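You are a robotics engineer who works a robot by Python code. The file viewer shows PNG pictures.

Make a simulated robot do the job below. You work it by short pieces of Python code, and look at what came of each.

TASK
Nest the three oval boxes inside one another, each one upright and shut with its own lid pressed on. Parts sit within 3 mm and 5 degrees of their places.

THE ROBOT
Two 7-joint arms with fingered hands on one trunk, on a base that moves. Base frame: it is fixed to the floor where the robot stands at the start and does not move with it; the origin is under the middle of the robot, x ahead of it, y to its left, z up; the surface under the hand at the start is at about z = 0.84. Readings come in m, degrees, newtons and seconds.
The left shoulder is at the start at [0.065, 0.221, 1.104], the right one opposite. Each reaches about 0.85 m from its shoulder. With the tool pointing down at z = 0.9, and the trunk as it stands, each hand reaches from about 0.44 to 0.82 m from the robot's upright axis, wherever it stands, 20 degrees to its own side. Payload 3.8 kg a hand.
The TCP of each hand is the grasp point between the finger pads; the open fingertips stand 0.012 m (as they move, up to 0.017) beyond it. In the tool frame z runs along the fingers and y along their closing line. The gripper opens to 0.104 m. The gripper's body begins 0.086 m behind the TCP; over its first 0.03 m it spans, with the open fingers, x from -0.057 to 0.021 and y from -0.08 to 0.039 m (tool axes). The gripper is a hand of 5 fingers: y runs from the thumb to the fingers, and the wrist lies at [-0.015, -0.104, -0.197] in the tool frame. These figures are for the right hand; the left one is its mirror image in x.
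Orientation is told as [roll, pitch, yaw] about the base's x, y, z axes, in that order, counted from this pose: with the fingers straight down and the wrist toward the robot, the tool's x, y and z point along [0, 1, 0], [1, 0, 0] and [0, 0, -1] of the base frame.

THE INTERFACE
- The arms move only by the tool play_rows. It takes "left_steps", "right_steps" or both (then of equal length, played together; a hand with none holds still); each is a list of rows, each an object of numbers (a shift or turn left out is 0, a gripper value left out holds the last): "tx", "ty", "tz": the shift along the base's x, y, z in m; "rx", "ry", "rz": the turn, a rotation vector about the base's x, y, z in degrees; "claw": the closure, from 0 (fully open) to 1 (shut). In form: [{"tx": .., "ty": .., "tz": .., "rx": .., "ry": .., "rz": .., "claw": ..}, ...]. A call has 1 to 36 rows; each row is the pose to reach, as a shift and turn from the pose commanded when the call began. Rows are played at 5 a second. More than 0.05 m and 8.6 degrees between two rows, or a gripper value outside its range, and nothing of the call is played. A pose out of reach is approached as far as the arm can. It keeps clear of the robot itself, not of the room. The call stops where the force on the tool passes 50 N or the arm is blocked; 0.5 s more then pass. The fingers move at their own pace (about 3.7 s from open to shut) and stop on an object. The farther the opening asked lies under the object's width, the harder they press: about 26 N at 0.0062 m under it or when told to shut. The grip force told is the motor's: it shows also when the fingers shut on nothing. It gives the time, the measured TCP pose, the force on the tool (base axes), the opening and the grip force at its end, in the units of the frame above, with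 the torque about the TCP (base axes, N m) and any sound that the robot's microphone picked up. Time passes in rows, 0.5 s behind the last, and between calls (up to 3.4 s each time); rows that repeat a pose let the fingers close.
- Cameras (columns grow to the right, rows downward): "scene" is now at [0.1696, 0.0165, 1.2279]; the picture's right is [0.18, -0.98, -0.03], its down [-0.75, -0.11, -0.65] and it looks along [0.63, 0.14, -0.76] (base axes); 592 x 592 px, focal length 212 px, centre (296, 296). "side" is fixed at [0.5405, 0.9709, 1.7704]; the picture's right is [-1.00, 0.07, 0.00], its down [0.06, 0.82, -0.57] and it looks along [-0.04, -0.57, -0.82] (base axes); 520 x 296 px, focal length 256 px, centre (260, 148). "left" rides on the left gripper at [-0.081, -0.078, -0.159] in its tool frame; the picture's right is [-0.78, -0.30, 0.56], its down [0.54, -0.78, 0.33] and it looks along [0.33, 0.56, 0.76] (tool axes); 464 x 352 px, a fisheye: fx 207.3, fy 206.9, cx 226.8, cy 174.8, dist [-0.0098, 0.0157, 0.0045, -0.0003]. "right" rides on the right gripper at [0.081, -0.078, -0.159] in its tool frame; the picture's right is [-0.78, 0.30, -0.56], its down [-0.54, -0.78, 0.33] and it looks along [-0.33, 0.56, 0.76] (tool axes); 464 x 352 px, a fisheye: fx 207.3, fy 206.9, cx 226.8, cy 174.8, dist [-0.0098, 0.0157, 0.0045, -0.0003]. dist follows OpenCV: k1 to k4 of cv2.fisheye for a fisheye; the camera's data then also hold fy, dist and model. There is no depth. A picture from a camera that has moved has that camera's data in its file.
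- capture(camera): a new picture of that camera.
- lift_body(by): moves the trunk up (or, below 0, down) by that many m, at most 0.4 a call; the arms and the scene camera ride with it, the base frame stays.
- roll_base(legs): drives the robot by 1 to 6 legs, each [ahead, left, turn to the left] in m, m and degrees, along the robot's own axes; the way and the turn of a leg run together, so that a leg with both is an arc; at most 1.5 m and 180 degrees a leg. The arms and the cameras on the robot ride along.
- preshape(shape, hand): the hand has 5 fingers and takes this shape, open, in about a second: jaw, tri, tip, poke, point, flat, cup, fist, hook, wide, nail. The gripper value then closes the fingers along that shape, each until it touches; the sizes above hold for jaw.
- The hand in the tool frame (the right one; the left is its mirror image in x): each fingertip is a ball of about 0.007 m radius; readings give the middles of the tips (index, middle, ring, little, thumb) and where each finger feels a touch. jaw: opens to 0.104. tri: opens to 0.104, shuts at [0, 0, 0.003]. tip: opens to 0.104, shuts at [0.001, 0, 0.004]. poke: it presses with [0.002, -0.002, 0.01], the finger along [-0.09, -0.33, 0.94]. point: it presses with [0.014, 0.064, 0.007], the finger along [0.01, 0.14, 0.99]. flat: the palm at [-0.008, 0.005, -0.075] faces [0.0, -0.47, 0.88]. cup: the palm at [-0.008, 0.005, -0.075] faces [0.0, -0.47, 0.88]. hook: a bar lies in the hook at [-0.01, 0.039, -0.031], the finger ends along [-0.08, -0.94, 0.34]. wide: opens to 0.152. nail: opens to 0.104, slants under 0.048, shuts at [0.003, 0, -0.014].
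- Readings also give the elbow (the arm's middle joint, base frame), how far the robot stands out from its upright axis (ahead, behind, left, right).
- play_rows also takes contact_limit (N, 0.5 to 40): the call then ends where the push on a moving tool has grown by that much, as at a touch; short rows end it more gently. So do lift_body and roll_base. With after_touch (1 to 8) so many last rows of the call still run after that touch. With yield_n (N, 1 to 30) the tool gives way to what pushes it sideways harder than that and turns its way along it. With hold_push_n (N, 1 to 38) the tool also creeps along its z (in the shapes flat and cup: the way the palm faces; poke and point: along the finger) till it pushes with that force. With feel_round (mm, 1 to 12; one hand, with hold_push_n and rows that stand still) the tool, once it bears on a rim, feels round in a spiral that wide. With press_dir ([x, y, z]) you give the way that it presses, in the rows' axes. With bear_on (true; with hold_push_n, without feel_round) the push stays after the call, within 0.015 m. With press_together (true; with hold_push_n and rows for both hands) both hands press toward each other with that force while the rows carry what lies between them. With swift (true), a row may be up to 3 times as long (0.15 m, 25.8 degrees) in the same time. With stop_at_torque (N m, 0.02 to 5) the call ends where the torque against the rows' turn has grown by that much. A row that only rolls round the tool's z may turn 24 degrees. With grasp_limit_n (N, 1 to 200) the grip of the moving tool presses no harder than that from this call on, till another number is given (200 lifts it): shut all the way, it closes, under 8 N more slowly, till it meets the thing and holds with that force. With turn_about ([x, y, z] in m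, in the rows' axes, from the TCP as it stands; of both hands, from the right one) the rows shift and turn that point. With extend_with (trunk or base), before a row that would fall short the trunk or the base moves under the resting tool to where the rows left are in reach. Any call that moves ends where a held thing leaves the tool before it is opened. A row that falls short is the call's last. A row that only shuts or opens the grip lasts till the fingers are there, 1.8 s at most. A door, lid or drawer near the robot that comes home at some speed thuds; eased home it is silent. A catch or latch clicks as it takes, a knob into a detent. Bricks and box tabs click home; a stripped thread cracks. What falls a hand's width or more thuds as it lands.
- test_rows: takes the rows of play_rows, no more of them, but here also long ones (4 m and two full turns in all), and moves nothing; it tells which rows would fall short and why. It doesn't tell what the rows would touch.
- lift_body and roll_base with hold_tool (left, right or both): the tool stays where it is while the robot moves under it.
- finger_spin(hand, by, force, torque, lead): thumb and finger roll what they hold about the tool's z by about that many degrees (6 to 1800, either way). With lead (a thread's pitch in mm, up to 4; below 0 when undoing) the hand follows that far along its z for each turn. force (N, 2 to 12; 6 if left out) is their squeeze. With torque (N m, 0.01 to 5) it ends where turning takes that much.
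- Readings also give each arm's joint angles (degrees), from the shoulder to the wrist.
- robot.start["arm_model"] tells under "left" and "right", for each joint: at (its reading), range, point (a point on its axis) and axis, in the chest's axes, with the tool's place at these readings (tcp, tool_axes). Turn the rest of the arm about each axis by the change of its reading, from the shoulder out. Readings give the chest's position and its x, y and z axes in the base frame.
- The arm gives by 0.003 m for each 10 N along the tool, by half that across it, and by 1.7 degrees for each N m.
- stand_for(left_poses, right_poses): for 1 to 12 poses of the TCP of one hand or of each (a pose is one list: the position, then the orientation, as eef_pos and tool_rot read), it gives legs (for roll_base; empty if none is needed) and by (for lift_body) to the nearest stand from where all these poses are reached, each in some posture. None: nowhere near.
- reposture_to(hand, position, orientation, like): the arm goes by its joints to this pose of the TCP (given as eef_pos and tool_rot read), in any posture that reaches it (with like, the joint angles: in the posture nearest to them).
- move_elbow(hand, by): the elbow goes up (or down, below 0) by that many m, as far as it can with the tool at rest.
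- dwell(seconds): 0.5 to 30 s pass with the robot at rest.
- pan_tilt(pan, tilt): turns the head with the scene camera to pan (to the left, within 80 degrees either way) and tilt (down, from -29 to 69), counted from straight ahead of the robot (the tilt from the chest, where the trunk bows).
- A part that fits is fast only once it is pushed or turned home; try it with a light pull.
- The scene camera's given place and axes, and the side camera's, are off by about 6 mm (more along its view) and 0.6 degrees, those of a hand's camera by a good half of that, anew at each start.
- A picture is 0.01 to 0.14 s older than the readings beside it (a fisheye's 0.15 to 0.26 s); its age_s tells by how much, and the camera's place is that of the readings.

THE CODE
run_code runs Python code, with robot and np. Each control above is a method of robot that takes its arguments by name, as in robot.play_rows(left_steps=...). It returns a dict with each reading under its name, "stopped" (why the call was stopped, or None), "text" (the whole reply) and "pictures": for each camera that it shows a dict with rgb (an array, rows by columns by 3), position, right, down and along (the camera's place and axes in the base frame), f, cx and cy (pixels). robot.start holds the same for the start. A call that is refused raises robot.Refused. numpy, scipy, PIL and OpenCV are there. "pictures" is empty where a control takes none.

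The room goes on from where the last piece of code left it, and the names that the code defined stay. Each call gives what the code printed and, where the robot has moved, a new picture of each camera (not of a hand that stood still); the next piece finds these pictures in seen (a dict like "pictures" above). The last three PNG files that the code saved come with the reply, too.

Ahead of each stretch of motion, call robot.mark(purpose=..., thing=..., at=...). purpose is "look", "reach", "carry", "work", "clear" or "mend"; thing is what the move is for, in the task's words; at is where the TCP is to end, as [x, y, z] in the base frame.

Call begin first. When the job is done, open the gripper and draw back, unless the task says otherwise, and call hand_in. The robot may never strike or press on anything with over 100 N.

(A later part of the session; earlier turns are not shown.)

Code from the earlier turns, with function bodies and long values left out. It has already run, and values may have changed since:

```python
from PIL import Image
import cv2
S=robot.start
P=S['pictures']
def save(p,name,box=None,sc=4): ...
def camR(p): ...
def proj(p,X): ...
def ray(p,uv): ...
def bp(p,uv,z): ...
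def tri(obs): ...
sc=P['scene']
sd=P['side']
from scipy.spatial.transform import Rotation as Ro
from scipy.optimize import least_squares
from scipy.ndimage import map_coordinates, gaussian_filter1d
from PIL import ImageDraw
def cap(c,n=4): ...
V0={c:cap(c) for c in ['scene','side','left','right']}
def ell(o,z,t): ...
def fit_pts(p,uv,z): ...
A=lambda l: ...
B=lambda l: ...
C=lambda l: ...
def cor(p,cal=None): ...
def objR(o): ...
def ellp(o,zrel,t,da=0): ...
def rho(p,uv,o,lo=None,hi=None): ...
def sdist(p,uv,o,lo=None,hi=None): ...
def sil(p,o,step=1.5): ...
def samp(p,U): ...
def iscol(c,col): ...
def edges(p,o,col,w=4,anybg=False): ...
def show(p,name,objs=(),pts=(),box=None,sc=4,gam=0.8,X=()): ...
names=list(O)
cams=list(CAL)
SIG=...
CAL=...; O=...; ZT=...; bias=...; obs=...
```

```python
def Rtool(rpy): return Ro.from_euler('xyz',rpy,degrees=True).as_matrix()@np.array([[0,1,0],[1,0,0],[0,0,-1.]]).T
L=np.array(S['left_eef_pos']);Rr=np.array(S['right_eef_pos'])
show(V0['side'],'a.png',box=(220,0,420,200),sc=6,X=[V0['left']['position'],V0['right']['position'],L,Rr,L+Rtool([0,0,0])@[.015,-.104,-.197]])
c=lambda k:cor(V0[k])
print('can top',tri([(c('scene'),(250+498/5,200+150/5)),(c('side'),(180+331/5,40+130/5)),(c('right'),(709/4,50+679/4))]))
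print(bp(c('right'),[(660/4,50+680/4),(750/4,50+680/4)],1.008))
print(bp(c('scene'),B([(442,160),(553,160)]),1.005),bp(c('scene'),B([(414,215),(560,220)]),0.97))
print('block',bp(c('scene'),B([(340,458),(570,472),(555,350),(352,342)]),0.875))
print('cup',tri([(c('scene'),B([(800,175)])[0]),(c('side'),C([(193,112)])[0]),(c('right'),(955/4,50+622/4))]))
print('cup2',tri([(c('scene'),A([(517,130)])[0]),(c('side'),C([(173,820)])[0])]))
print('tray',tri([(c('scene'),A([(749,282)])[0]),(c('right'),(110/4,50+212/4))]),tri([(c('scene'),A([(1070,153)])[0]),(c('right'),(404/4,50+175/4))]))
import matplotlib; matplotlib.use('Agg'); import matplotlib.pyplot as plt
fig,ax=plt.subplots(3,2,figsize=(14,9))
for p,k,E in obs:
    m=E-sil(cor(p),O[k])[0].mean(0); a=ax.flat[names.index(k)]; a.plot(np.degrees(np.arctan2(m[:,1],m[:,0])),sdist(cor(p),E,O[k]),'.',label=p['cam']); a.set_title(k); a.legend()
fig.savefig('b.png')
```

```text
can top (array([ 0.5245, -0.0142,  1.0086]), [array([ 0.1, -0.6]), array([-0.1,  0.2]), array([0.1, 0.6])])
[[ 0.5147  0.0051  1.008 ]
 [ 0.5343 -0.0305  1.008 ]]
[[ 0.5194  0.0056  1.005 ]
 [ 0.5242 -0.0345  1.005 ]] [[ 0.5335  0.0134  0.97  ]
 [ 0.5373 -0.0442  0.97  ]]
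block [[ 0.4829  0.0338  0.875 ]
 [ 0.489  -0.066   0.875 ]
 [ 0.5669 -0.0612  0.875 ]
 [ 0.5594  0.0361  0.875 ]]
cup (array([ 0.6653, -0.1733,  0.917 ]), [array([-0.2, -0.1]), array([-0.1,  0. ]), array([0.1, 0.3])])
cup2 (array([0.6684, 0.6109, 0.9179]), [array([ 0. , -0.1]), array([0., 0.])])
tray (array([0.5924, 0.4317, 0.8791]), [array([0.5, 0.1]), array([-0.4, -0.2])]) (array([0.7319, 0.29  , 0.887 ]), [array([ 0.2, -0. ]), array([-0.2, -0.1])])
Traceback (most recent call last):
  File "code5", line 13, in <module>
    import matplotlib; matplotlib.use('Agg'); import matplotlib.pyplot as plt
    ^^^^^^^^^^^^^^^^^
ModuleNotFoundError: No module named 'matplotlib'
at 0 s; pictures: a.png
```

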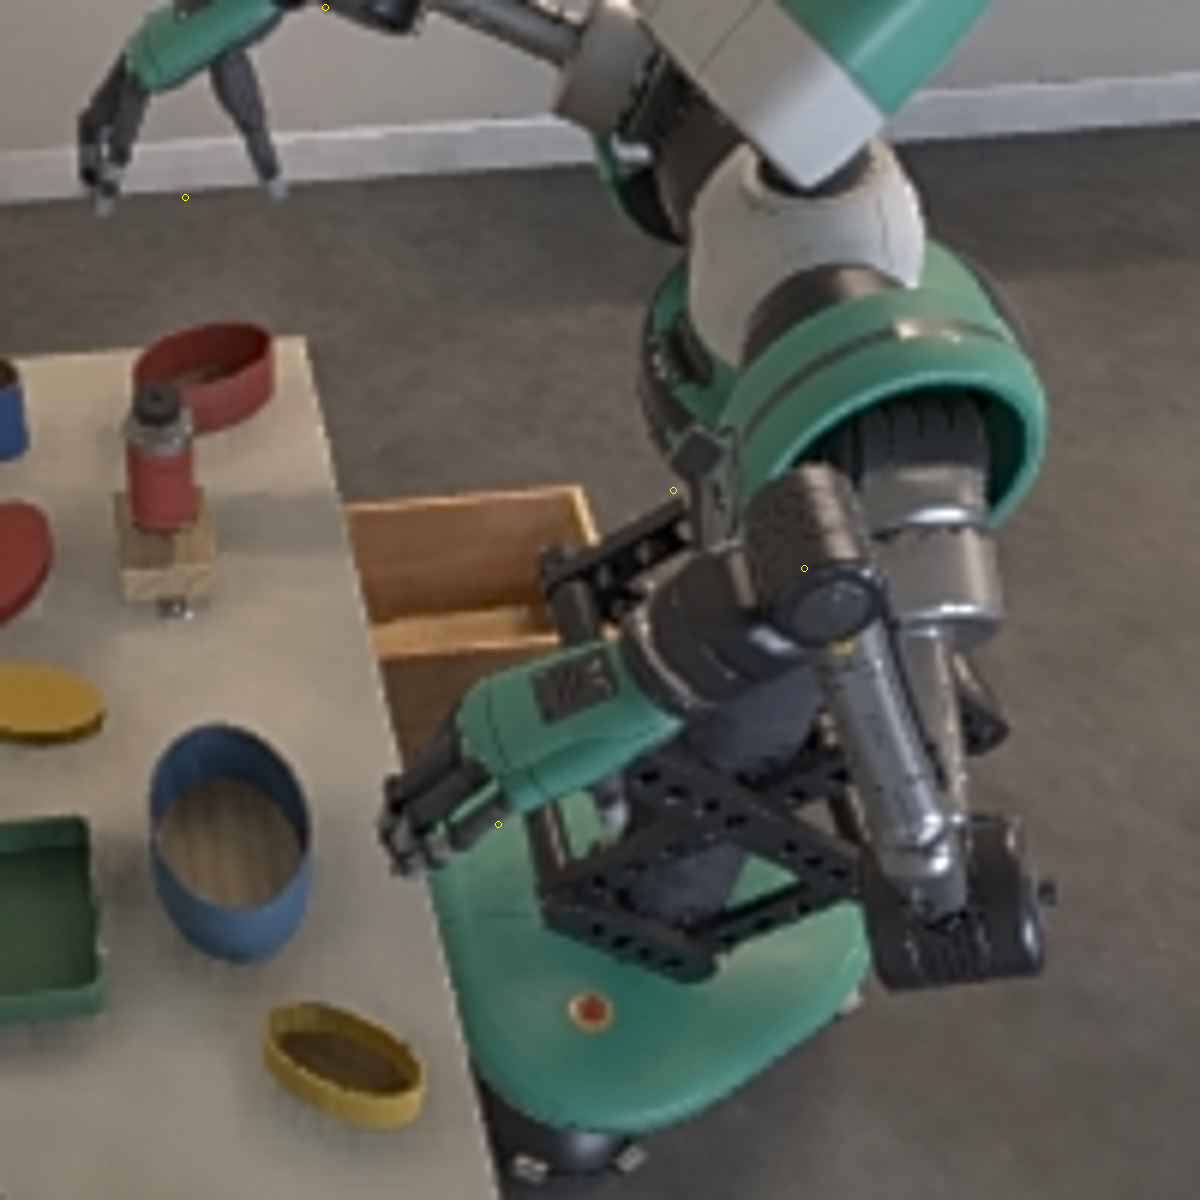

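```python
def pose(k,yaw,z): return [float(O[k][0]),float(O[k][1]),z,0,0,yaw]
Ly=[pose('ylid',-103.6,.858),pose('ybox',-120.7,.88),pose('rbox',-64.7,.9)]
Ly2=[pose('ylid',76.4,.858),pose('ybox',59.3,.88),pose('rbox',-64.7,.9)]
Ry=[pose('ylid',76.4,.858),pose('ybox',59.3,.88),pose('rbox',115.3,.9)]
Lr=[pose('rlid',-26,.858),pose('rlid',-26,1.06),pose('rbox',-64.7,.89),pose('bbox',6.6,.92),pose('blid',-13,.85)]
for nm,kw in [('Ly',dict(left_poses=Ly)),('Ly2',dict(left_poses=Ly2)),('Lr',dict(left_poses=Lr)),('Ry',dict(right_poses=Ry)),('Ly+Lr',dict(left_poses=Ly+Lr)),('Ry+Lr',dict(left_poses=Lr,right_poses=Ry))]:
    try: print(nm,robot.stand_for(**kw)['text'])
    except Exception as e: print(nm,e)
def trows(p0,poses): return [dict(tx=p[0]-p0[0],ty=p[1]-p0[1],tz=p[2]-p0[2],rz=p[5]) for p in poses]
print(robot.test_rows(left_steps=trows(L,Ly+Lr))['text'])
print(robot.test_rows(left_steps=trows(L,Ly2+Lr))['text'])
print(robot.test_rows(right_steps=trows(Rr,Ry))['text'])
print('knee',tri([(c('scene'),(250,478)),(c('side'),(220+560/6,900/6))]))
print('base front',tri([(c('scene'),(310,455)),(c('right'),(393/4,50+962/4))]))
show(V0['scene'],'a.png',box=(180,420,592,592),sc=3)
```

```text
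Ly legs: [[0.075, 0.0, 0.0]]
by: -0.1
Ly2 legs: [[0.075, 0.0, 0.0]]
by: 0.0
Lr legs: [[0.0, 0.075, 0.0], [0.0, 0.0, -15.0]]
by: -0.1
Ry legs: [[0.075, 0.225, 0.0]]
by: 0.0
Ly+Lr legs: [[0.0, 0.075, 0.0], [0.0, 0.0, -15.0]]
by: 0.0
Ry+Lr legs: None
by: None
left hand would fall short: row 1, 2, 3, 4, 5, 6, 7, 8 (row 1: joint 1, 2 at its end (1 is at the shoulder); short by 0.047 m and 10.0 degrees; another posture of the arm reaches the last pose; with extend_with the robot looks for a place from which the rows are in reach)
left fingertips at the last pose, as now bent (base frame): [[0.559, 0.684, 0.847], [0.564, 0.7, 0.846], [0.568, 0.716, 0.85], [0.569, 0.732, 0.869], [0.446, 0.716, 0.848]]
left hand would fall short: row 1, 2, 3, 4, 5, 6, 7, 8 (row 1: joint 1, 2 at its end (1 is at the shoulder); short by 0.078 m and 12.0 degrees; another posture of the arm reaches the last pose; with extend_with the robot looks for a place from which the rows are in reach)
left fingertips at the last pose, as now bent (base frame): [[0.559, 0.684, 0.847], [0.564, 0.7, 0.846], [0.568, 0.716, 0.85], [0.569, 0.732, 0.869], [0.446, 0.716, 0.848]]
right hand would fall short: row 1, 2, 3 (row 1: joint 7 at its end (1 is at the shoulder); short by 0.116 m and 23.0 degrees; another posture of the arm reaches the last pose; with extend_with the robot looks for a place from which the rows are in reach)
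right fingertips at the last pose, as now bent (base frame): [[0.446, -0.169, 0.898], [0.461, -0.161, 0.897], [0.477, -0.153, 0.901], [0.491, -0.149, 0.92], [0.502, -0.272, 0.899]]
knee (array([0.1473, 0.1529, 0.5205]), [array([ 1.9, -3.6]), array([1.4, 0.2])])
base front (array([0.2285, 0.0058, 0.2774]), [array([ 0.9, -0.1]), array([-0.7, -0.2])])
at 0 s; pictures: scene, side, a.png
```

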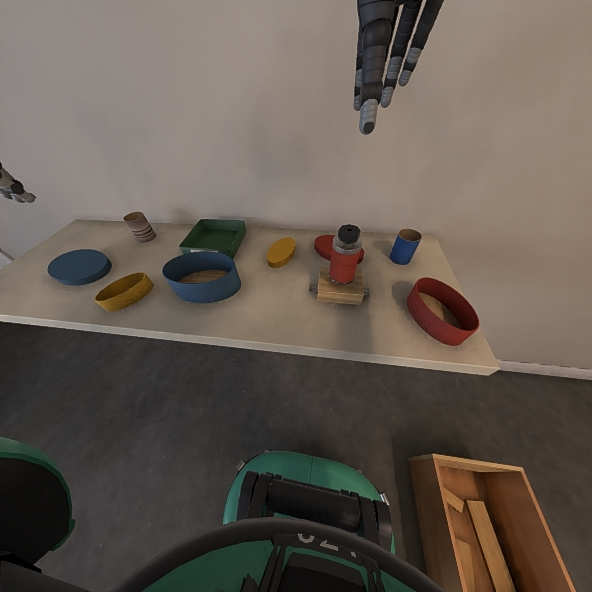

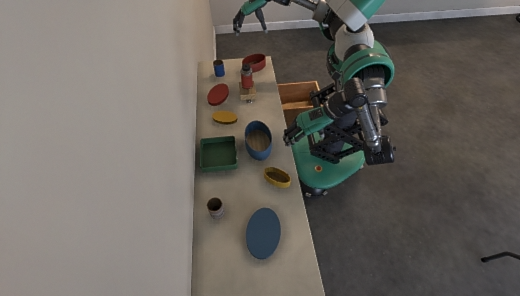

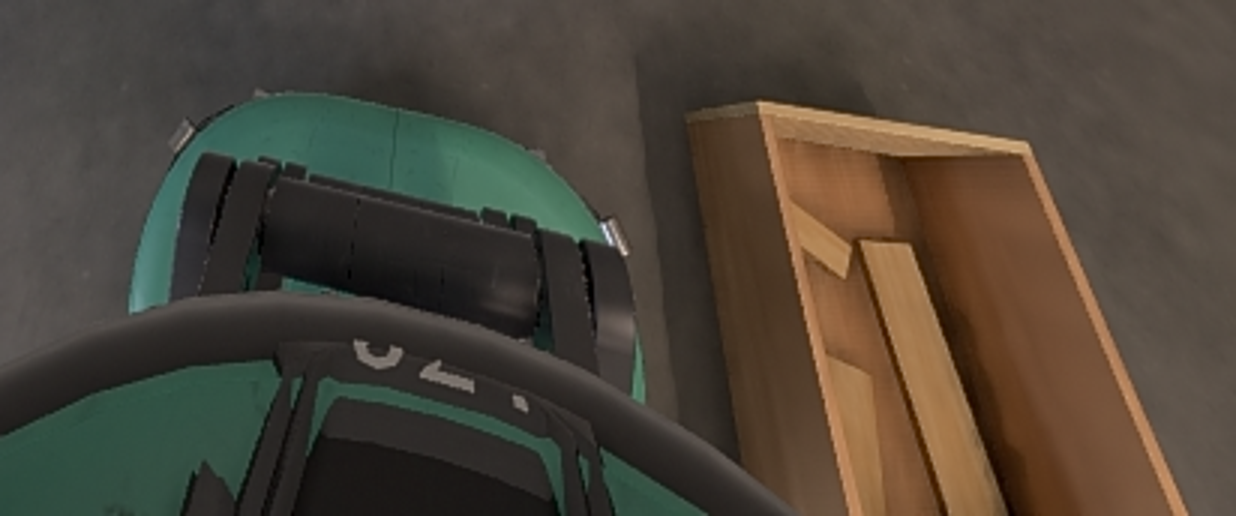

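```python
print('crate',bp(c('scene'),[(180+688/3,420+118/3)],0.0), 'wheels',bp(c('scene'),[(180+630/3,420+250/3),(180+170/3,420+148/3)],0.1))
def trows(p0,poses,st):
    R=Ro.from_euler('z',-st[2],degrees=True).as_matrix(); out=[]
    for p in poses:
        q=R@(np.array(p[:3])-[st[0],st[1],0]); out.append(dict(tx=q[0]-p0[0],ty=q[1]-p0[1],tz=q[2]-p0[2],rz=p[5]-st[2]))
    return out
LY=[pose('ylid',-103.6,.95),pose('ylid',-103.6,.858),pose('ylid',-103.6,.96),pose('ybox',-120.7,.96),pose('ybox',-120.7,.88),pose('ybox',-120.7,.98),[.42,0,1.0,0,0,-80],pose('rbox',-64.7,.97),pose('rbox',-64.7,.9)]
LR=[pose('rbox',-64.7,1.04),pose('rlid',-26,1.04),pose('rlid',-26,.858),pose('rlid',-26,1.06),pose('rbox',-64.7,1.04),pose('rbox',-64.7,.89),[.42,0,1.0,0,0,-30],pose('bbox',6.6,1.0),pose('bbox',6.6,.92),pose('blid',-13,.95),pose('blid',-13,.85)]
RY=[pose('ylid',76.4,1.05),pose('ylid',76.4,.858),pose('ylid',76.4,.96),pose('ybox',59.3,.96),pose('ybox',59.3,.88),pose('ybox',59.3,.98),[.42,0,1.0,0,0,-20],pose('rbox',-64.7,.97),pose('rbox',-64.7,.9)]
for st in [(0.08,0,0),(0.1,0.04,0),(0.1,0.0,-8),(0.09,0.08,-10),(0.09,0.12,-15),(0.09,0.2,-20)]:
    print(st,robot.test_rows(left_steps=trows(L,LY+LR,st))['text'].split('\n')[0])
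for st in [(0.1,0.1,0),(0.1,0.2,0),(0.1,0.25,0),(0.1,0.1,15)]:
    print(st,robot.test_rows(right_steps=trows(Rr,RY,st))['text'].split('\n')[0])
```

```text
crate [[ 0.3063 -0.4387  0.    ]] wheels [[ 0.1451 -0.3091  0.1   ]
 [ 0.1392  0.3019  0.1   ]]
Traceback (most recent call last):
  File "code7", line 12, in <module>
    print(st,robot.test_rows(left_steps=trows(L,LY+LR,st))['text'].split('\n')[0])
             ~~~~~~~~~~~~~~~^^^^^^^^^^^^^^^^^^^^^^^^^^^^^^
Refused: row 19 goes too far
at 0 s; pictures: scene, side
```

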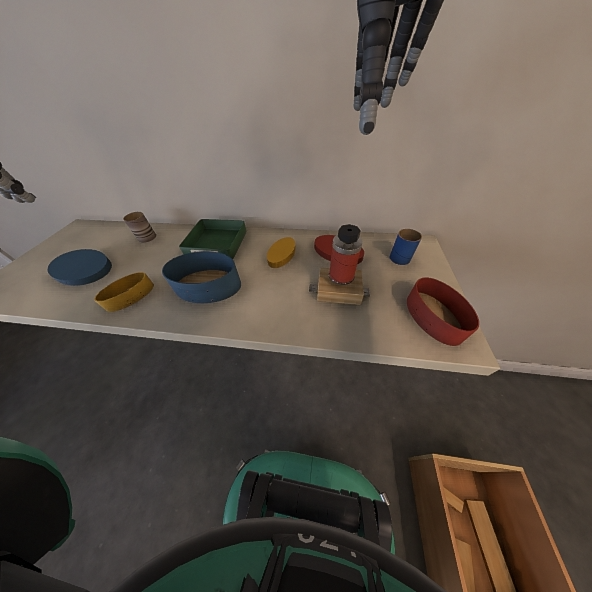

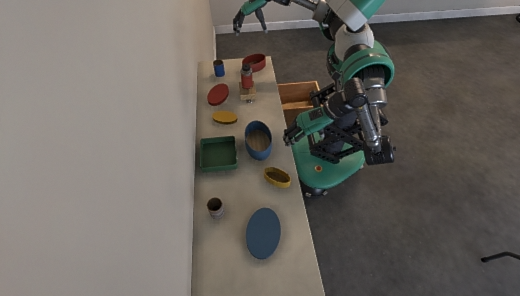

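```python
for st in [(0.08,0,0),(0.1,0.04,0),(0.1,0.0,-8),(0.09,0.08,-10),(0.09,0.12,-15),(0.09,0.2,-20)]:
    for Q in (LY,LR): print(st,robot.test_rows(left_steps=trows(L,Q,st))['text'].split('\n')[0][:200])
for st in [(0.1,0.1,0),(0.1,0.2,0),(0.1,0.25,0),(0.1,0.1,15)]:
    print(st,robot.test_rows(right_steps=trows(Rr,RY,st))['text'].split('\n')[0][:200])
AM=S['arm_model']
def fk(h,q,cp,ca):
    m=AM[h]; R=np.eye(3); t=np.zeros(3); pts=[];axs=[]
    for i in range(7):
        p=np.array(m['point'][i]); a=np.array(m['axis'][i]); pts.append(R@p+t); axs.append(R@a)
        Ri=cv2.Rodrigues(a/np.linalg.norm(a)*np.radians(q[i]-m['at'][i]))[0]; t=R@(p-Ri@p)+t; R=R@Ri
    Cm=np.array(ca).T
    return Cm@(R@m['tcp']+t)+cp, Cm@R@np.array(m['tool_axes']).T, np.array(pts)@Cm.T+cp, np.array(axs)@Cm.T
def ik(h,p,q0,cp,ca):
    rg=np.array(AM[h]['range']); Rt=Rtool(p[3:]); mid=rg.mean(1); hw=(rg[:,1]-rg[:,0])/2
    def f(q):
        x,R,_,_=fk(h,q,cp,ca); return np.r_[(x-p[:3])*1000,np.degrees(cv2.Rodrigues(R@Rt.T)[0].ravel())*3,((q-mid)/hw)**4*2,(q-q0)*0.003]
    r=least_squares(f,np.clip(q0,rg[:,0]+.1,rg[:,1]-.1),bounds=(rg[:,0],rg[:,1])); return r.x,np.linalg.norm(r.fun[:6])
def sim(h,Q,st,dz=0):
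    R=Ro.from_euler('z',st[2],degrees=True).as_matrix(); cp=R@S['chest position']+[st[0],st[1],dz]; ca=(R@np.array(S['chest axes']).T).T
    q=np.array(S[h+'_joint angles'])
    for p in Q:
        q,e=ik(h,np.array(p),q,cp,ca); print(np.round(p,2)[[0,1,2,5]],q.round(0),round(e,1),fk(h,q,cp,ca)[2][3].round(2))
sim('left',LY+LR,(0.1,0.05,-8))
```

```text
(0.08, 0, 0) left hand would fall short: row 8, 9 (row 8: joint 2 at its end (1 is at the shoulder); short by 0.149 m and 9.0 degrees; another posture of the arm reaches the last pose; with extend_with the robot l
(0.08, 0, 0) left hand would fall short: row 1, 2, 3, 4, 5, 6, 7, 8, 9, 10 (row 1: joint 2 at its end (1 is at the shoulder); short by 0.161 m and 15.0 degrees; another posture of the arm reaches the last pose; wi
(0.1, 0.04, 0) left hand would fall short: row 6, 8, 9 (row 6: joint 1, 6 at its end (1 is at the shoulder); short by 0.016 m and 0.0 degrees; another posture of the arm reaches the last pose; with extend_with the r
(0.1, 0.04, 0) left hand would fall short: row 1, 2, 3, 4, 5, 6, 7, 8, 9, 10, 11 (row 1: joint 2 at its end (1 is at the shoulder); short by 0.202 m and 17.0 degrees; another posture of the arm reaches the last pose
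(0.1, 0.0, -8) left hand would fall short: row 4, 5, 6, 7, 8, 9 (row 4: joint 1, 6 at its end (1 is at the shoulder); short by 0.057 m and 2.0 degrees; another posture of the arm reaches the last pose; with extend_w
(0.1, 0.0, -8) left hand would fall short: row 1, 2, 5, 6, 7, 8, 9, 10, 11 (row 1: joint 2 at its end (1 is at the shoulder); short by 0.109 m and 10.0 degrees; another posture of the arm reaches the last pose; with
(0.09, 0.08, -10) left hand would fall short: row 6, 8, 9 (row 6: joint 1, 6 at its end (1 is at the shoulder); short by 0.011 m and 0.0 degrees; another posture of the arm reaches the last pose; with extend_with the r
(0.09, 0.08, -10) left hand would fall short: row 1, 2, 3, 4, 5, 6, 7, 8, 9, 10, 11 (row 1: joint 2 at its end (1 is at the shoulder); short by 0.182 m and 14.0 degrees; another posture of the arm reaches the last pose
(0.09, 0.12, -15) left hand would fall short: row 8, 9 (row 8: joint 2 at its end (1 is at the shoulder); short by 0.182 m and 12.0 degrees; another posture of the arm reaches the last pose; with extend_with the robot 
(0.09, 0.12, -15) left hand would fall short: row 1, 2, 3, 4, 5, 6, 7, 8, 9, 10, 11 (row 1: joint 2 at its end (1 is at the shoulder); short by 0.191 m and 13.0 degrees; another posture of the arm reaches the last pose
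(0.09, 0.2, -20) left hand would fall short: row 7, 8, 9 (row 7: joint 2 at its end (1 is at the shoulder); short by 0.006 m and 0.0 degrees; another posture of the arm reaches the last pose; with extend_with the robo
(0.09, 0.2, -20) left hand would fall short: row 1, 2, 3, 4, 5, 6, 7, 8, 9, 10, 11 (row 1: joint 2 at its end (1 is at the shoulder); short by 0.24 m and 14.0 degrees; another posture of the arm reaches the last pose;
(0.1, 0.1, 0) right hand would fall short: row 1, 2, 3, 4, 5, 6, 7, 8, 9 (row 1: joint 7 at its end (1 is at the shoulder); short by 0.035 m and 18.0 degrees; another posture of the arm reaches the last pose; with 
(0.1, 0.2, 0) right hand would fall short: row 1, 2, 3, 4, 7, 8, 9 (row 1: joint 7 at its end (1 is at the shoulder); short by 0.042 m and 23.0 degrees; another posture of the arm reaches the last pose; with extend
(0.1, 0.25, 0) right hand would fall short: row 1, 2, 3, 4, 7, 8, 9 (row 1: joint 7 at its end (1 is at the shoulder); short by 0.053 m and 25.0 degrees; another posture of the arm reaches the last pose; with extend
(0.1, 0.1, 15) right hand would fall short: row 1, 2, 3, 4, 7, 8, 9 (row 1: joint 7 at its end (1 is at the shoulder); short by 0.028 m and 11.0 degrees; the last pose is in reach with the trunk moved by 0.1 m; with
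[   0.64    0.15    0.95 -103.6 ] [ 89.  52. -67.  88. 114. -85. -59.] 0.0 [0.42 0.44 1.07]
[   0.64    0.15    0.86 -103.6 ] [ 79.  52. -68.  88. 110. -77. -65.] 0.0 [0.41 0.44 1.04]
[   0.64    0.15    0.96 -103.6 ] [ 94.  53. -72.  88. 117. -84. -60.] 0.0 [0.42 0.45 1.09]
[   0.43    0.49    0.96 -120.7 ] [  54.  116.  -51.  101.  139. -102. -122.] 0.0 [0.17 0.54 1.2 ]
[   0.43    0.49    0.88 -120.7 ] [  61.  111.  -66.  102.  132.  -94. -124.] 0.0 [0.18 0.55 1.16]
[   0.43    0.49    0.98 -120.7 ] [  51.  118.  -47.  100.  141. -103. -121.] 0.0 [0.17 0.53 1.21]
[  0.42   0.     1.   -80.  ] [102.  48. -71. 137.  93. -68.  20.] 0.0 [0.44 0.42 1.12]
[  0.48  -0.22   0.97 -64.7 ] [108.   4. -86.  97.  74. -65.  41.] 0.0 [0.48 0.21 1.14]
[  0.48  -0.22   0.9  -64.7 ] [ 97.   4. -87.  98.  62. -64.  42.] 0.0 [0.48 0.21 1.08]
[  0.48  -0.22   1.04 -64.7 ] [117.   3. -82.  92.  84. -67.  38.] 0.0 [0.47 0.21 1.19]
[  0.67  -0.     1.04 -26.  ] [119.  32. -90.  96.  79. -72.  49.] 0.0 [0.46 0.35 1.18]
[  0.67  -0.     0.86 -26.  ] [ 89.  34. -83. 100.  51. -68.  53.] 0.0 [0.47 0.36 1.05]
[  0.67  -0.     1.06 -26.  ] [117.  31. -85.  94.  78. -76.  47.] 0.0 [0.46 0.35 1.18]
[  0.48  -0.22   1.04 -64.7 ] [117.   3. -83.  92.  84. -67.  38.] 0.0 [0.47 0.21 1.19]
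[  0.48  -0.22   0.89 -64.7 ] [ 95.   4. -87.  98.  61. -64.  42.] 0.0 [0.48 0.21 1.07]
[  0.42   0.     1.   -30.  ] [127.  37. -88. 142.  80. -81.  87.] 0.1 [0.44 0.38 1.22]
[0.49 0.31 1.   6.6 ] [102. 103. -66. 144.  84. -86.  55.] 17.2 [0.19 0.55 1.11]
[0.49 0.31 0.92 6.6 ] [112. 105. -93. 144.  71. -78.  54.] 30.4 [0.19 0.55 1.09]
[  0.5    0.7    0.95 -13.  ] [108. 114. -86.  75. 110. -73. -46.] 0.0 [0.14 0.55 1.09]
[  0.5    0.7    0.85 -13.  ] [ 111.  115. -104.   75.  117.  -59.  -54.] 0.0 [0.14 0.55 1.08]
at 0 s; pictures: scene, side
```

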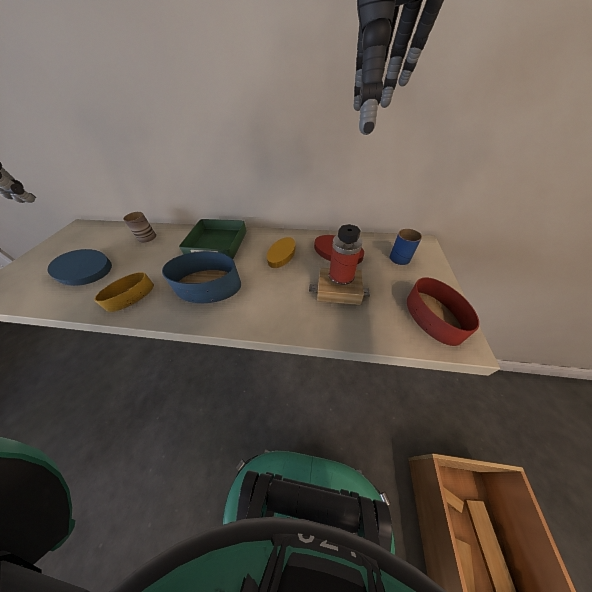

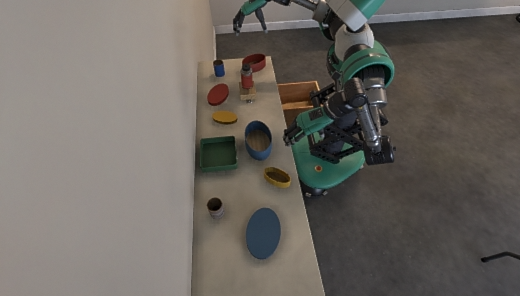

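```python
def sim(h,Q,st,dz=0,q=None,v=True):
    R=Ro.from_euler('z',st[2],degrees=True).as_matrix(); cp=R@S['chest position']+[st[0],st[1],dz]; ca=(R@np.array(S['chest axes']).T).T
    q=np.array(S[h+'_joint angles'] if q is None else q,float); qs=[];es=[]
    for p in Q:
        q,e=ik(h,np.array(p),q,cp,ca); qs.append(q); es.append(e)
        if v: print(np.round(p,2)[[0,1,2,5]],q.round(0),round(e,1),fk(h,q,cp,ca)[2][3].round(2))
    return np.array(qs),np.array(es)
for st in [(0.04,0.03,0),(0.06,0.0,0),(0.06,0.03,0),(0.075,0.02,0),(0.05,0.05,-5)]:
  for dz in (0,0.1):
    qs,es=sim('left',LY+LR,st,dz,[89,52,-67,88,114,-85,-59],False); print(st,dz,es.max().round(1),qs.min(0).round(0),qs.max(0).round(0))
sim('left',LY+LR,(0.06,0.02,0),0,[89,52,-67,88,114,-85,-59]);
sim('right',[[.55,-.2,1.15,0,0,30],[.5,-.47,1.0,0,0,60]],(0.06,0.02,0));
print(robot.test_rows(right_steps=trows(Rr,[[.55,-.2,1.15,0,0,30],[.5,-.47,1.0,0,0,60]],(0.06,0.02,0)))['text'])
```

```text
(0.04, 0.03, 0) 0 0.1 [  25.   -4. -117.   55.   59. -115. -119.] [135.  87.  -5. 136. 128. -59.  71.]
(0.04, 0.03, 0) 0.1 0.0 [  25.   -3.  -93.   44.   42. -105. -126.] [104.  88.  -3. 136. 122. -48.  75.]
(0.06, 0.0, 0) 0 2.9 [  33.    2. -147.   46.   59. -115. -123.] [161.  99. -12. 138. 129. -60.  71.]
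(0.06, 0.0, 0) 0.1 0.1 [  31.    3.  -93.   32.   44. -108. -131.] [103.  97.  -1. 141. 121. -54.  74.]
(0.06, 0.03, 0) 0 0.2 [  72.   -3. -132.   59.   57. -115. -118.] [150.  92. -60. 140. 128. -56.  74.]
(0.06, 0.03, 0) 0.1 0.0 [  17.   -3.  -95.   50.   41. -105. -126.] [105.  91.  -3. 140. 128. -56.  79.]
(0.075, 0.02, 0) 0 133.8 [ -66.   37.  -76.   59.   55. -105. -126.] [ 98. 147.  90. 142. 142. -22.  78.]
(0.075, 0.02, 0) 0.1 0.1 [  14.   -0.  -95.   49.   41. -106. -128.] [106.  96.   5. 142. 129. -52.  81.]
(0.05, 0.05, -5) 0 134.0 [ -66.   38.  -75.   66.   55. -104. -122.] [ 98. 147.  90. 142. 142. -22.  79.]
(0.05, 0.05, -5) 0.1 0.1 [  22.   -1.  -97.   58.   40.  -96. -125.] [106. 100. -25. 142. 151. -42.  82.]
[   0.64    0.15    0.95 -103.6 ] [ 98.  35. -76.  65. 118. -89. -72.] 0.0 [0.38 0.38 1.1 ]
[   0.64    0.15    0.86 -103.6 ] [ 87.  34. -73.  64. 112. -83. -77.] 0.0 [0.38 0.38 1.05]
[   0.64    0.15    0.96 -103.6 ] [ 99.  34. -77.  64. 119. -89. -72.] 0.0 [0.38 0.38 1.1 ]
[   0.43    0.49    0.96 -120.7 ] [ 130.   86. -112.   83.  125. -115. -114.] 0.1 [0.17 0.53 1.12]
[   0.43    0.49    0.88 -120.7 ] [  95.   86.  -88.   84.  122. -106. -120.] 0.0 [0.17 0.53 1.1 ]
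[   0.43    0.49    0.98 -120.7 ] [ 157.   83. -140.   82.  129. -115. -114.] 0.3 [0.17 0.53 1.14]
[  0.42   0.     1.   -80.  ] [104.  43. -76. 126.  99. -65.   5.] 0.0 [0.36 0.42 1.12]
[  0.48  -0.22   0.97 -64.7 ] [107.  -0. -85.  89.  79. -62.  29.] 0.0 [0.41 0.21 1.14]
[  0.48  -0.22   0.9  -64.7 ] [ 96.  -0. -87.  90.  68. -60.  29.] 0.0 [0.42 0.21 1.08]
[  0.48  -0.22   1.04 -64.7 ] [116.  -1. -82.  85.  89. -65.  26.] 0.0 [0.41 0.2  1.18]
[  0.67  -0.     1.04 -26.  ] [112.  21. -83.  80.  78. -72.  35.] 0.0 [0.4  0.32 1.16]
[  0.67  -0.     0.86 -26.  ] [ 92.  23. -86.  85.  58. -60.  41.] 0.0 [0.4  0.33 1.06]
[  0.67  -0.     1.06 -26.  ] [114.  20. -82.  78.  79. -73.  34.] 0.0 [0.4  0.31 1.17]
[  0.48  -0.22   1.04 -64.7 ] [116.  -1. -82.  85.  89. -64.  26.] 0.0 [0.41 0.2  1.18]
[  0.48  -0.22   0.89 -64.7 ] [ 95.  -0. -87.  90.  66. -60.  29.] 0.0 [0.41 0.21 1.07]
[  0.42   0.     1.   -30.  ] [121.  37. -87. 136.  77. -77.  73.] 0.0 [0.36 0.39 1.19]
[0.49 0.31 1.   6.6 ] [ 95.  90. -64. 136.  75. -81.  53.] 0.0 [0.15 0.53 1.11]
[0.49 0.31 0.92 6.6 ] [ 69.  93. -55. 139.  62. -69.  59.] 0.0 [0.14 0.53 1.11]
[  0.5    0.7    0.95 -13.  ] [ 69.  90. -49.  56. 113. -72. -50.] 0.0 [0.15 0.53 1.11]
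[  0.5    0.7    0.85 -13.  ] [ 14.  76.  10.  55. 101. -69. -54.] 0.0 [0.16 0.53 1.04]
[ 0.55 -0.2   1.15 30.  ] [ 120.   64.  -70.  105.  -81.   87. -164.] 0.0 [ 0.27 -0.45  1.16]
[ 0.5  -0.47  1.   60.  ] [  -5.  144.  -32.   82. -162.  -72. -109.] 0.0 [ 0.21 -0.39  1.31]
right hand would fall short: row 2 (row 2: joint 7 at its end (1 is at the shoulder); short by 0.266 m and 26.0 degrees; another posture of the arm reaches the last pose; with extend_with the robot looks for a place from which the rows are in reach)
right fingertips at the last pose, as now bent (base frame): [[0.464, -0.437, 0.998], [0.479, -0.445, 0.997], [0.494, -0.453, 1.001], [0.506, -0.462, 1.02], [0.411, -0.541, 0.999]]
at 0 s; pictures: scene, side
```

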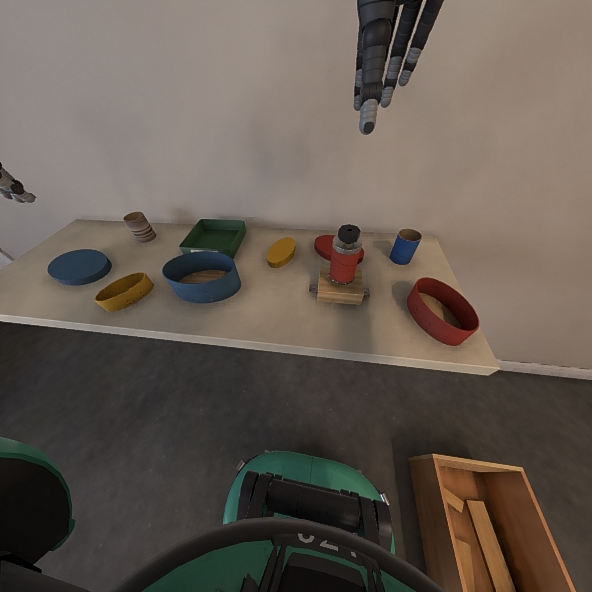

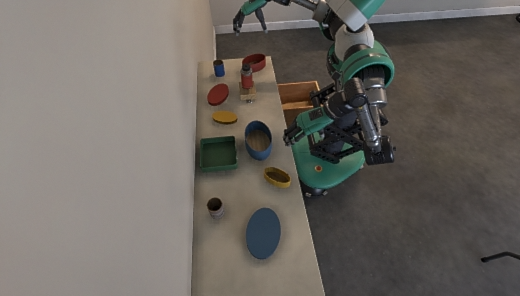

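```python
def st_(r,h='left'):
    global ST; ST=r
    print('t',r['t'],'stopped',r['stopped'],'| pos',r[h+'_eef_pos'],'rot',r[h+'_tool_rot'],'F',r[h+'_ft_force'],'T',r[h+'_wrist_torque'],'w',r[h+'_grip_width'],'gf',r[h+'_grasp_force'],'\n q',r[h+'_joint angles'],'elbow',r[h+'_elbow'],'chest',r['chest position'])
robot.mark(purpose='reach',thing='lid of the small box',at=[0.64,0.154,0.86])
r=robot.lift_body(by=0.1); ST=r; print(r['text'])
```

```text
t: 1.8
left_eef_pos: [0.358, 0.4778, 1.1977]
left_tool_rot: [0.0, -0.3, -0.2]
left_ft_force: [0.5, 0.1, 0.0]
left_wrist_torque: [-0.02, 0.0, 0.0]
left_grip_width: 0.1036
left_grasp_force: 0.0
left_shape: jaw
left_fingertips: [[-0.0058, 0.058, 0.0031], [0.0111, 0.0582, 0.0044], [0.0284, 0.0601, 0.0001], [0.043, 0.0561, -0.0191], [0.0001, -0.0595, 0.0024]]
left_joint angles: [20.3, 63.9, 40.4, 112.8, 72.5, -113.7, 5.2]
left_elbow: [0.0845, 0.4921, 1.1114]
right_eef_pos: [0.4996, -0.0043, 1.2771]
right_tool_rot: [-0.1, 0.4, 0.1]
right_ft_force: [-0.6, 0.9, 0.4]
right_wrist_torque: [0.0, 0.01, 0.0]
right_grip_width: 0.1038
right_grasp_force: 0.0
right_shape: jaw
right_fingertips: [[0.0057, 0.0587, 0.0031], [-0.0104, 0.0593, 0.0045], [-0.0281, 0.058, 0.0001], [-0.0426, 0.0571, -0.0182], [0.0002, -0.0596, 0.0018]]
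right_joint angles: [117.7, 20.4, -74.0, 86.8, -103.4, 100.3, -116.7]
right_elbow: [0.2898, -0.2949, 1.3332]
trunk travel left (down, up): [-0.286, 0.171]
robot x, y, heading: [0.004, 0.0002, -0.0]
stands out: [0.576, 0.316, 0.555, 0.368]
chest position: [-0.0065, -0.0007, 1.216]
chest axes: [[0.997, 0.0, -0.0775], [0.0, 1.0, -0.0002], [0.0775, 0.0002, 0.997]]
head pan, tilt: [10.4, 38.8]
at 2 s; pictures: scene, right, left, side
```

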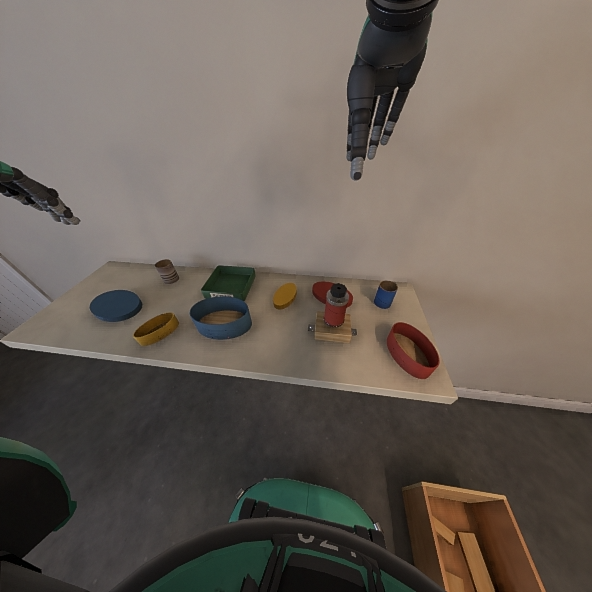

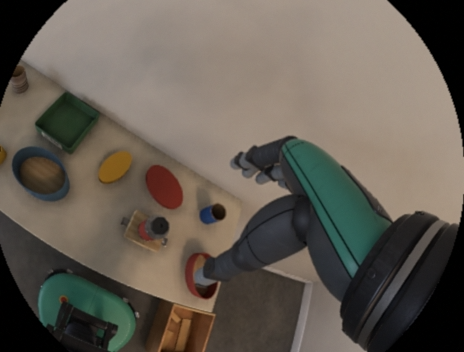

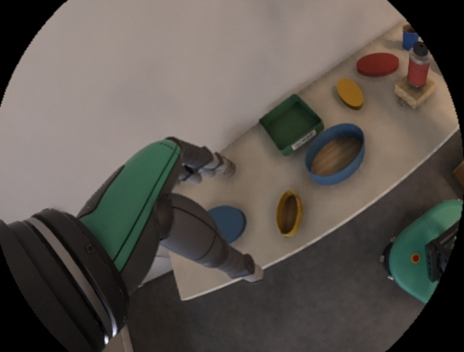

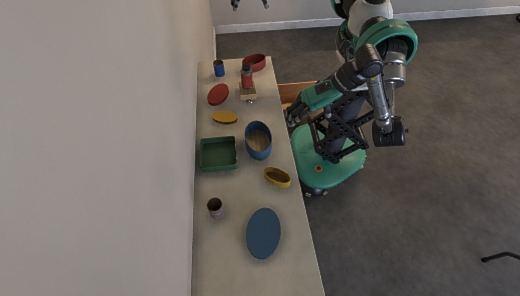

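```python
V1={c_:cap(c_,2) for c_ in ['scene','left','right']}
def sim(h,Q,st=(0,0,0),dz=0,q=None,v=True):
    cp=np.array(ST['chest position'])+[st[0],st[1],dz]; ca=np.array(ST['chest axes'])
    q=np.array(ST[h+'_joint angles'] if q is None else q,float); qs=[];es=[]
    for p in Q:
        q,e=ik(h,np.array(p),q,cp,ca); qs.append(q); es.append(e)
        if v: print(np.round(p,2),q.round(0),round(e,1),fk(h,q,cp,ca)[2][3].round(2))
    return np.array(qs),np.array(es)
sim('left',LY+LR,(0.085,0.03,0),0,[89,52,-67,88,114,-85,-59]);
def row(p0,p,claw=None):
    rv=(Ro.from_euler('xyz',p[3:6],degrees=True)*Ro.from_euler('xyz',p0[3:6],degrees=True).inv()).as_rotvec(degrees=True)
    d=dict(zip(['tx','ty','tz','rx','ry','rz'],map(float,np.r_[np.array(p[:3])-p0[:3],rv])))
    if claw is not None: d['claw']=float(claw)
    return d
def cur(h='left',r=None): r=r or ST; return np.r_[r[h+'_eef_pos'],r[h+'_tool_rot']]
def handcam(h,p):
    b=V0[h]; R0=Rtool(S[h+'_tool_rot']); R=Rtool(p[3:])@R0.T; q=dict(b)
    q['position']=np.array(p[:3])+R@(b['position']-S[h+'_eef_pos'])
    for k in ('right','down','along'): q[k]=R@b[k]
    return q
p0=cur('right')+[.085,.03,0,0,0,0]
for p in ([.45,-.45,1.03,20,0,0],[.45,-.45,1.03,25,0,-10],[.48,-.45,1.03,15,0,10],[.48,-.45,1.03,30,0,10],[.5,-.45,1.03,0,0,15],[.48,-.45,1.03,30,0,-20]):
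    print(p,proj(handcam('right',p),[.4766,-.218,.89]),handcam('right',p)['position'],robot.test_rows(right_steps=[row(p0,p)])['text'].split('\n')[0][:120]); sim('right',[(p0+p)/2,p],(0.085,0.03,0))
```

```text
[   0.64    0.15    0.95    0.      0.   -103.6 ] [ 78.  31. -73.  61. 110. -83. -78.] 0.0 [0.37 0.38 1.15]
[   0.64    0.15    0.86    0.      0.   -103.6 ] [ 69.  26. -69.  52. 103. -79. -86.] 0.0 [0.37 0.35 1.1 ]
[   0.64    0.15    0.96    0.      0.   -103.6 ] [ 79.  31. -73.  61. 110. -83. -77.] 0.0 [0.38 0.38 1.15]
[   0.43    0.49    0.96    0.      0.   -120.7 ] [  82.   85.  -85.   84.  121. -102. -121.] 0.0 [0.17 0.54 1.2 ]
[   0.43    0.49    0.88    0.      0.   -120.7 ] [  65.   81.  -79.   79.  119.  -93. -127.] 0.0 [0.19 0.53 1.18]
[   0.43    0.49    0.98    0.      0.   -120.7 ] [  86.   85.  -87.   84.  122. -104. -119.] 0.0 [0.17 0.54 1.21]
[  0.42   0.     1.     0.     0.   -80.  ] [ 77.  42. -76. 127.  79. -62.   3.] 0.0 [0.35 0.42 1.15]
[  0.48  -0.22   0.97   0.     0.   -64.7 ] [ 83.  -2. -87.  86.  62. -59.  27.] 0.0 [0.4  0.21 1.16]
[  0.48  -0.22   0.9    0.     0.   -64.7 ] [ 71.  -3. -86.  82.  53. -57.  24.] 0.0 [0.39 0.21 1.1 ]
[  0.48  -0.22   1.04   0.     0.   -64.7 ] [ 94.  -2. -86.  86.  73. -60.  28.] 0.0 [0.41 0.21 1.21]
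[  0.67  -0.     1.04   0.     0.   -26.  ] [ 97.  21. -89.  82.  69. -62.  40.] 0.0 [0.4  0.33 1.22]
[  0.67  -0.     0.86   0.     0.   -26.  ] [ 68.  17. -79.  74.  44. -54.  37.] 0.0 [0.38 0.31 1.09]
[  0.67  -0.     1.06   0.     0.   -26.  ] [ 92.  20. -80.  82.  65. -69.  37.] 0.0 [0.4  0.32 1.21]
[  0.48  -0.22   1.04   0.     0.   -64.7 ] [ 95.  -2. -86.  86.  74. -60.  28.] 0.0 [0.41 0.21 1.22]
[  0.48  -0.22   0.89   0.     0.   -64.7 ] [ 70.  -3. -87.  82.  52. -56.  23.] 0.0 [0.38 0.21 1.09]
[  0.42   0.     1.     0.     0.   -30.  ] [ 96.  35. -95. 136.  52. -76.  77.] 0.0 [0.38 0.39 1.22]
[0.49 0.31 1.   0.   0.   6.6 ] [ 69.  90. -68. 138.  55. -68.  62.] 0.0 [0.15 0.54 1.21]
[0.49 0.31 0.92 0.   0.   6.6 ] [ 48.  87. -63. 135.  40. -60.  69.] 0.0 [0.16 0.54 1.19]
[  0.5    0.7    0.95   0.     0.   -13.  ] [  9.  72.  13.  57.  94. -70. -52.] 0.0 [0.15 0.53 1.13]
[  0.5    0.7    0.85   0.     0.   -13.  ] [ 16.  64.   4.  47.  92. -64. -62.] 0.0 [0.17 0.51 1.09]
[0.45, -0.45, 1.03, 20, 0, 0] [[ 89.0456 172.3253]] [ 0.372  -0.4282  1.2092] right hand would fall short: row 1 (row 1: joint 7 at its end (1 is at the shoulder); short by 0.052 m and 2.0 degrees; 
[ 0.52 -0.21  1.15  9.95  0.2   0.05] [ 105.   81.  -76.  127.  -95.   77. -129.] 0.0 [ 0.19 -0.48  1.23]
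[ 0.45 -0.45  1.03 20.    0.    0.  ] [ 139.  120. -117.  113.  -90.   73. -172.] 19.8 [ 0.04 -0.46  1.12]
[0.45, -0.45, 1.03, 25, 0, -10] [[ 85.2388 198.2934]] [ 0.3743 -0.4305  1.2104] every row is in reach
[ 0.52 -0.21  1.15 12.45  0.2  -4.95] [ 105.   82.  -75.  128.  -96.   77. -123.] 0.0 [ 0.19 -0.48  1.23]
[  0.45  -0.45   1.03  25.     0.   -10.  ] [ 123.  120. -109.  112.  -80.   62. -172.] 0.1 [ 0.01 -0.46  1.15]
[0.48, -0.45, 1.03, 15, 0, 10] [[ 85.6267 159.8597]] [ 0.3967 -0.4268  1.2066] right hand would fall short: row 1 (row 1: joint 7 at its end (1 is at the shoulder); short by 0.095 m and 3.0 degrees; 
[ 0.53 -0.21  1.15  7.45  0.2   5.05] [ 107.   78.  -78.  123.  -94.   76. -136.] 0.0 [ 0.2  -0.47  1.24]
[ 0.48 -0.45  1.03 15.    0.   10.  ] [ 128.  110. -113.  111.  -90.   67. -172.] 39.4 [ 0.06 -0.48  1.16]
[0.48, -0.45, 1.03, 30, 0, 10] [[109.5859 184.3508]] [ 0.4049 -0.4731  1.2102] right hand would fall short: row 1 (row 1: joint 1, 7 at its end (1 is at the shoulder); short by 0.096 m and 6.0 degree
[ 0.53 -0.21  1.15 14.95  0.2   5.05] [  99.   81.  -72.  122.  -89.   72. -137.] 0.0 [ 0.19 -0.48  1.23]
[ 0.48 -0.45  1.03 30.    0.   10.  ] [ 168.  121. -137.  101.  -90.   86. -172.] 45.7 [ 0.1  -0.45  1.08]
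[0.5, -0.45, 1.03, 0, 0, 15] [[ 64.0253 129.9669]] [ 0.4035 -0.3912  1.1909] right hand would fall short: row 1 (row 1: joint 7 at its end (1 is at the shoulder); short by 0.089 m and 3.0 degrees; 
[ 0.54 -0.21  1.15 -0.05  0.2   7.55] [ 112.   74.  -84.  122.  -98.   79. -138.] 0.0 [ 0.22 -0.46  1.25]
[ 0.5  -0.45  1.03  0.    0.   15.  ] [  50.  111.  -53.  117.  -90.   42. -172.] 34.4 [ 0.07 -0.47  1.28]
[0.48, -0.45, 1.03, 30, 0, -20] [[ 82.7346 241.6139]] [ 0.4034 -0.4324  1.2102] every row is in reach
[ 0.53 -0.21  1.15 14.95  0.2  -9.95] [ 105.   80.  -77.  127.  -99.   77. -117.] 0.0 [ 0.19 -0.47  1.23]
[  0.48  -0.45   1.03  30.     0.   -20.  ] [ 106.  116. -101.  112.  -78.   48. -160.] 0.0 [ 0.02 -0.47  1.19]
at 2 s; pictures: scene, side
```

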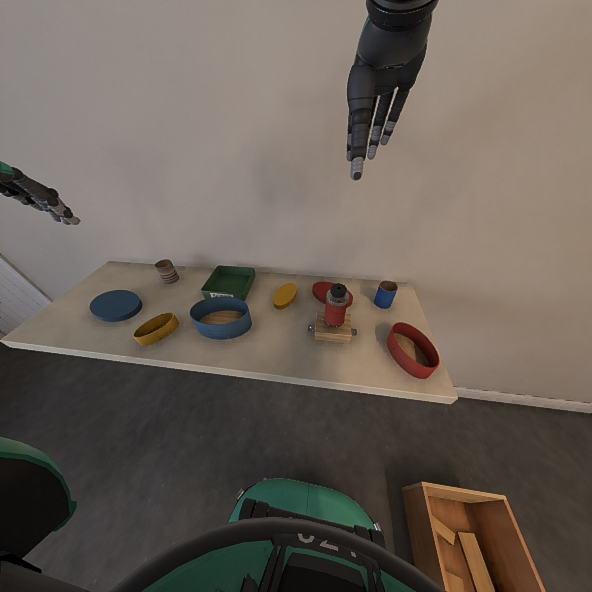

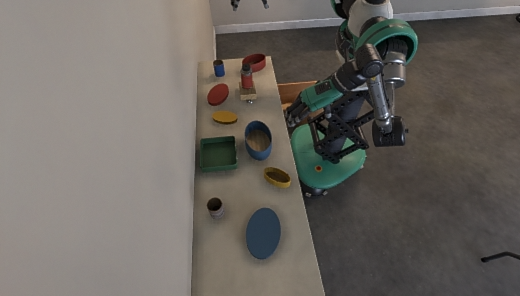

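```python
from scipy.interpolate import PchipInterpolator
def path(p0,wps,claws=None,c0=None,v=0.04,w=6.5,nmin=3):
    W=np.array([p0]+[list(x) for x in wps],float)
    d=np.maximum(np.linalg.norm(np.diff(W[:,:3],axis=0),axis=1)/v,np.linalg.norm(np.diff(W[:,3:],axis=0),axis=1)/w)+1e-3
    s=np.r_[0,np.cumsum(d**0.7)]; s/=s[-1]; f=PchipInterpolator(s,W)
    for n in range(nmin,37):
        u=np.arange(n+1)/n; u=0.35*u+0.65*(3*u**2-2*u**3); Q=f(u)
        if np.linalg.norm(np.diff(Q[:,:3],axis=0),axis=1).max()<=v*1.15 and np.linalg.norm(np.diff(Q[:,3:],axis=0),axis=1).max()<=w*1.2: break
    cl=[None]*(n+1) if claws is None else np.interp(u,s,[c0]+list(claws))
    return [row(W[0],Q[i],cl[i]) for i in range(1,n+1)],Q
r=robot.roll_base(legs=[[0.085,0.03,0]]); st_(r); print(r['robot x, y, heading'])
RP=[.52,-.44,.98,38,0,-17]
rows,Q=path(cur('right'),[[.55,-.27,1.16,20,0,-10],RP])
print(len(rows),proj(handcam('right',RP),[.4766,-.218,.89]),handcam('right',RP)['position'])
t=robot.test_rows(right_steps=rows)['text']; print(t)
if t.startswith('every row'):
    robot.mark(purpose='clear',thing='right hand, out of the way over the boxes',at=RP[:3])
    r=robot.play_rows(right_steps=rows); st_(r,'right')
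```

```text
t 3.8 stopped None | pos [0.4432, 0.5066, 1.1984] rot [-0.1, 0.3, -0.2] F [0.1, 0.0, 0.4] T [-0.03, -0.02, 0.03] w 0.1036 gf 0.2 
 q [20.5, 64.4, 40.1, 112.4, 72.9, -113.9, 5.4] elbow [0.1716, 0.5253, 1.1181] chest [0.0784, 0.0288, 1.2154]
[0.083, 0.0321, -0.0]
17 [[ 82.8911 258.9314]] [ 0.4353 -0.4504  1.1571]
every row is in reach
right fingertips at the last pose, as now bent (base frame): [[0.578, -0.451, 0.982], [0.575, -0.464, 0.971], [0.57, -0.479, 0.963], [0.562, -0.501, 0.969], [0.464, -0.422, 0.979]]
t 7.8 stopped None | pos [0.5205, -0.4408, 0.9799] rot [38.2, 0.0, -16.8] F [-0.6, 0.1, -0.3] T [0.0, -0.01, -0.01] w 0.1038 gf 0.1 
 q [122.0, 109.2, -123.8, 99.9, -66.0, 42.0, -172.9] elbow [0.0634, -0.476, 1.1637] chest [0.0787, 0.0288, 1.215]
at 8 s; pictures: scene, right, left, side
```

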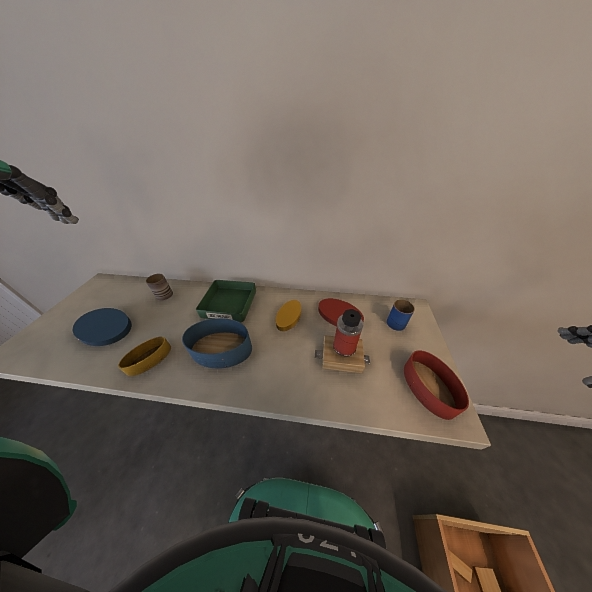

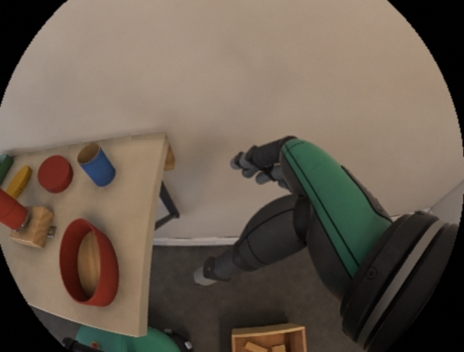

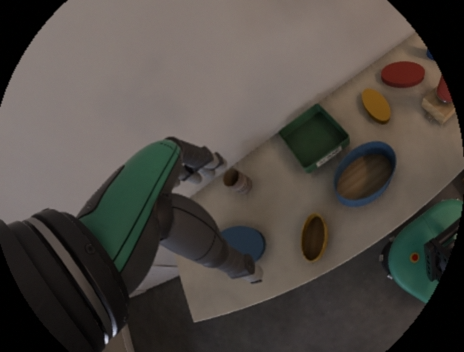

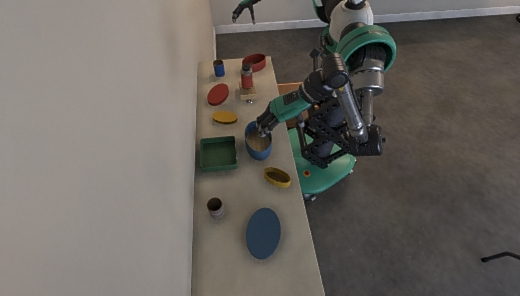

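```python
V2={c_:cap(c_,3) for c_ in ['scene','left','right']}
tg=[0.636,0.156,0.97,0,0,-103.6]
qs,_=sim('left',[tg],q=[78,31,-73,61,110,-83,-78]); q1=qs[0]; q0=np.array(ST['left_joint angles'])
cp=np.array(ST['chest position']);ca=ST['chest axes']
for u in np.linspace(0,1,11):
    x,R,pts,ax=fk('left',q0+(q1-q0)*u,cp,ca); print(x,(x+R@[.058,.074,0]),pts[5],pts[3])
```

```text
[   0.64    0.16    0.97    0.      0.   -103.6 ] [ 81.  33. -73.  63. 111. -83. -76.] 0.0 [0.37 0.38 1.16]
[0.4429 0.5057 1.1996] [0.5169 0.5637 1.1994] [0.3389 0.5212 1.397 ] [0.1702 0.5215 1.1141]
[0.476  0.4783 1.1672] [0.5612 0.5176 1.1612] [0.3878 0.5258 1.3671] [0.1904 0.5128 1.1037]
[0.5072 0.4432 1.1377] [0.5989 0.4618 1.1285] [0.4372 0.5183 1.3363] [0.2122 0.5026 1.0963]
[0.5352 0.4021 1.1114] [0.6287 0.3997 1.1015] [0.4851 0.4993 1.3065] [0.2351 0.4908 1.0922]
[0.5591 0.3571 1.0879] [0.6501 0.335  1.0792] [0.5295 0.4702 1.2785] [0.2584 0.4778 1.0917]
[0.5783 0.3107 1.0665] [0.6634 0.2712 1.0603] [0.5686 0.4337 1.2531] [0.2814 0.4636 1.0947]
[0.5931 0.2659 1.0463] [0.6699 0.2118 1.043 ] [0.6014 0.3928 1.2302] [0.3035 0.4486 1.1013]
[0.6043 0.2254 1.0266] [0.6716 0.1597 1.0257] [0.6276 0.3511 1.21  ] [0.3242 0.4329 1.1112]
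[0.6138 0.192  1.0068] [0.6711 0.1176 1.0076] [0.6477 0.3121 1.1924] [0.343  0.4169 1.1242]
[0.6235 0.1683 0.9875] [0.6713 0.0873 0.9887] [0.663  0.2789 1.1777] [0.3594 0.4007 1.1399]
[0.636 0.156 0.97 ] [0.675  0.0704 0.97  ] [0.6753 0.2539 1.1672] [0.3732 0.3848 1.1581]
at 8 s; pictures: none, as the robot has not moved
```

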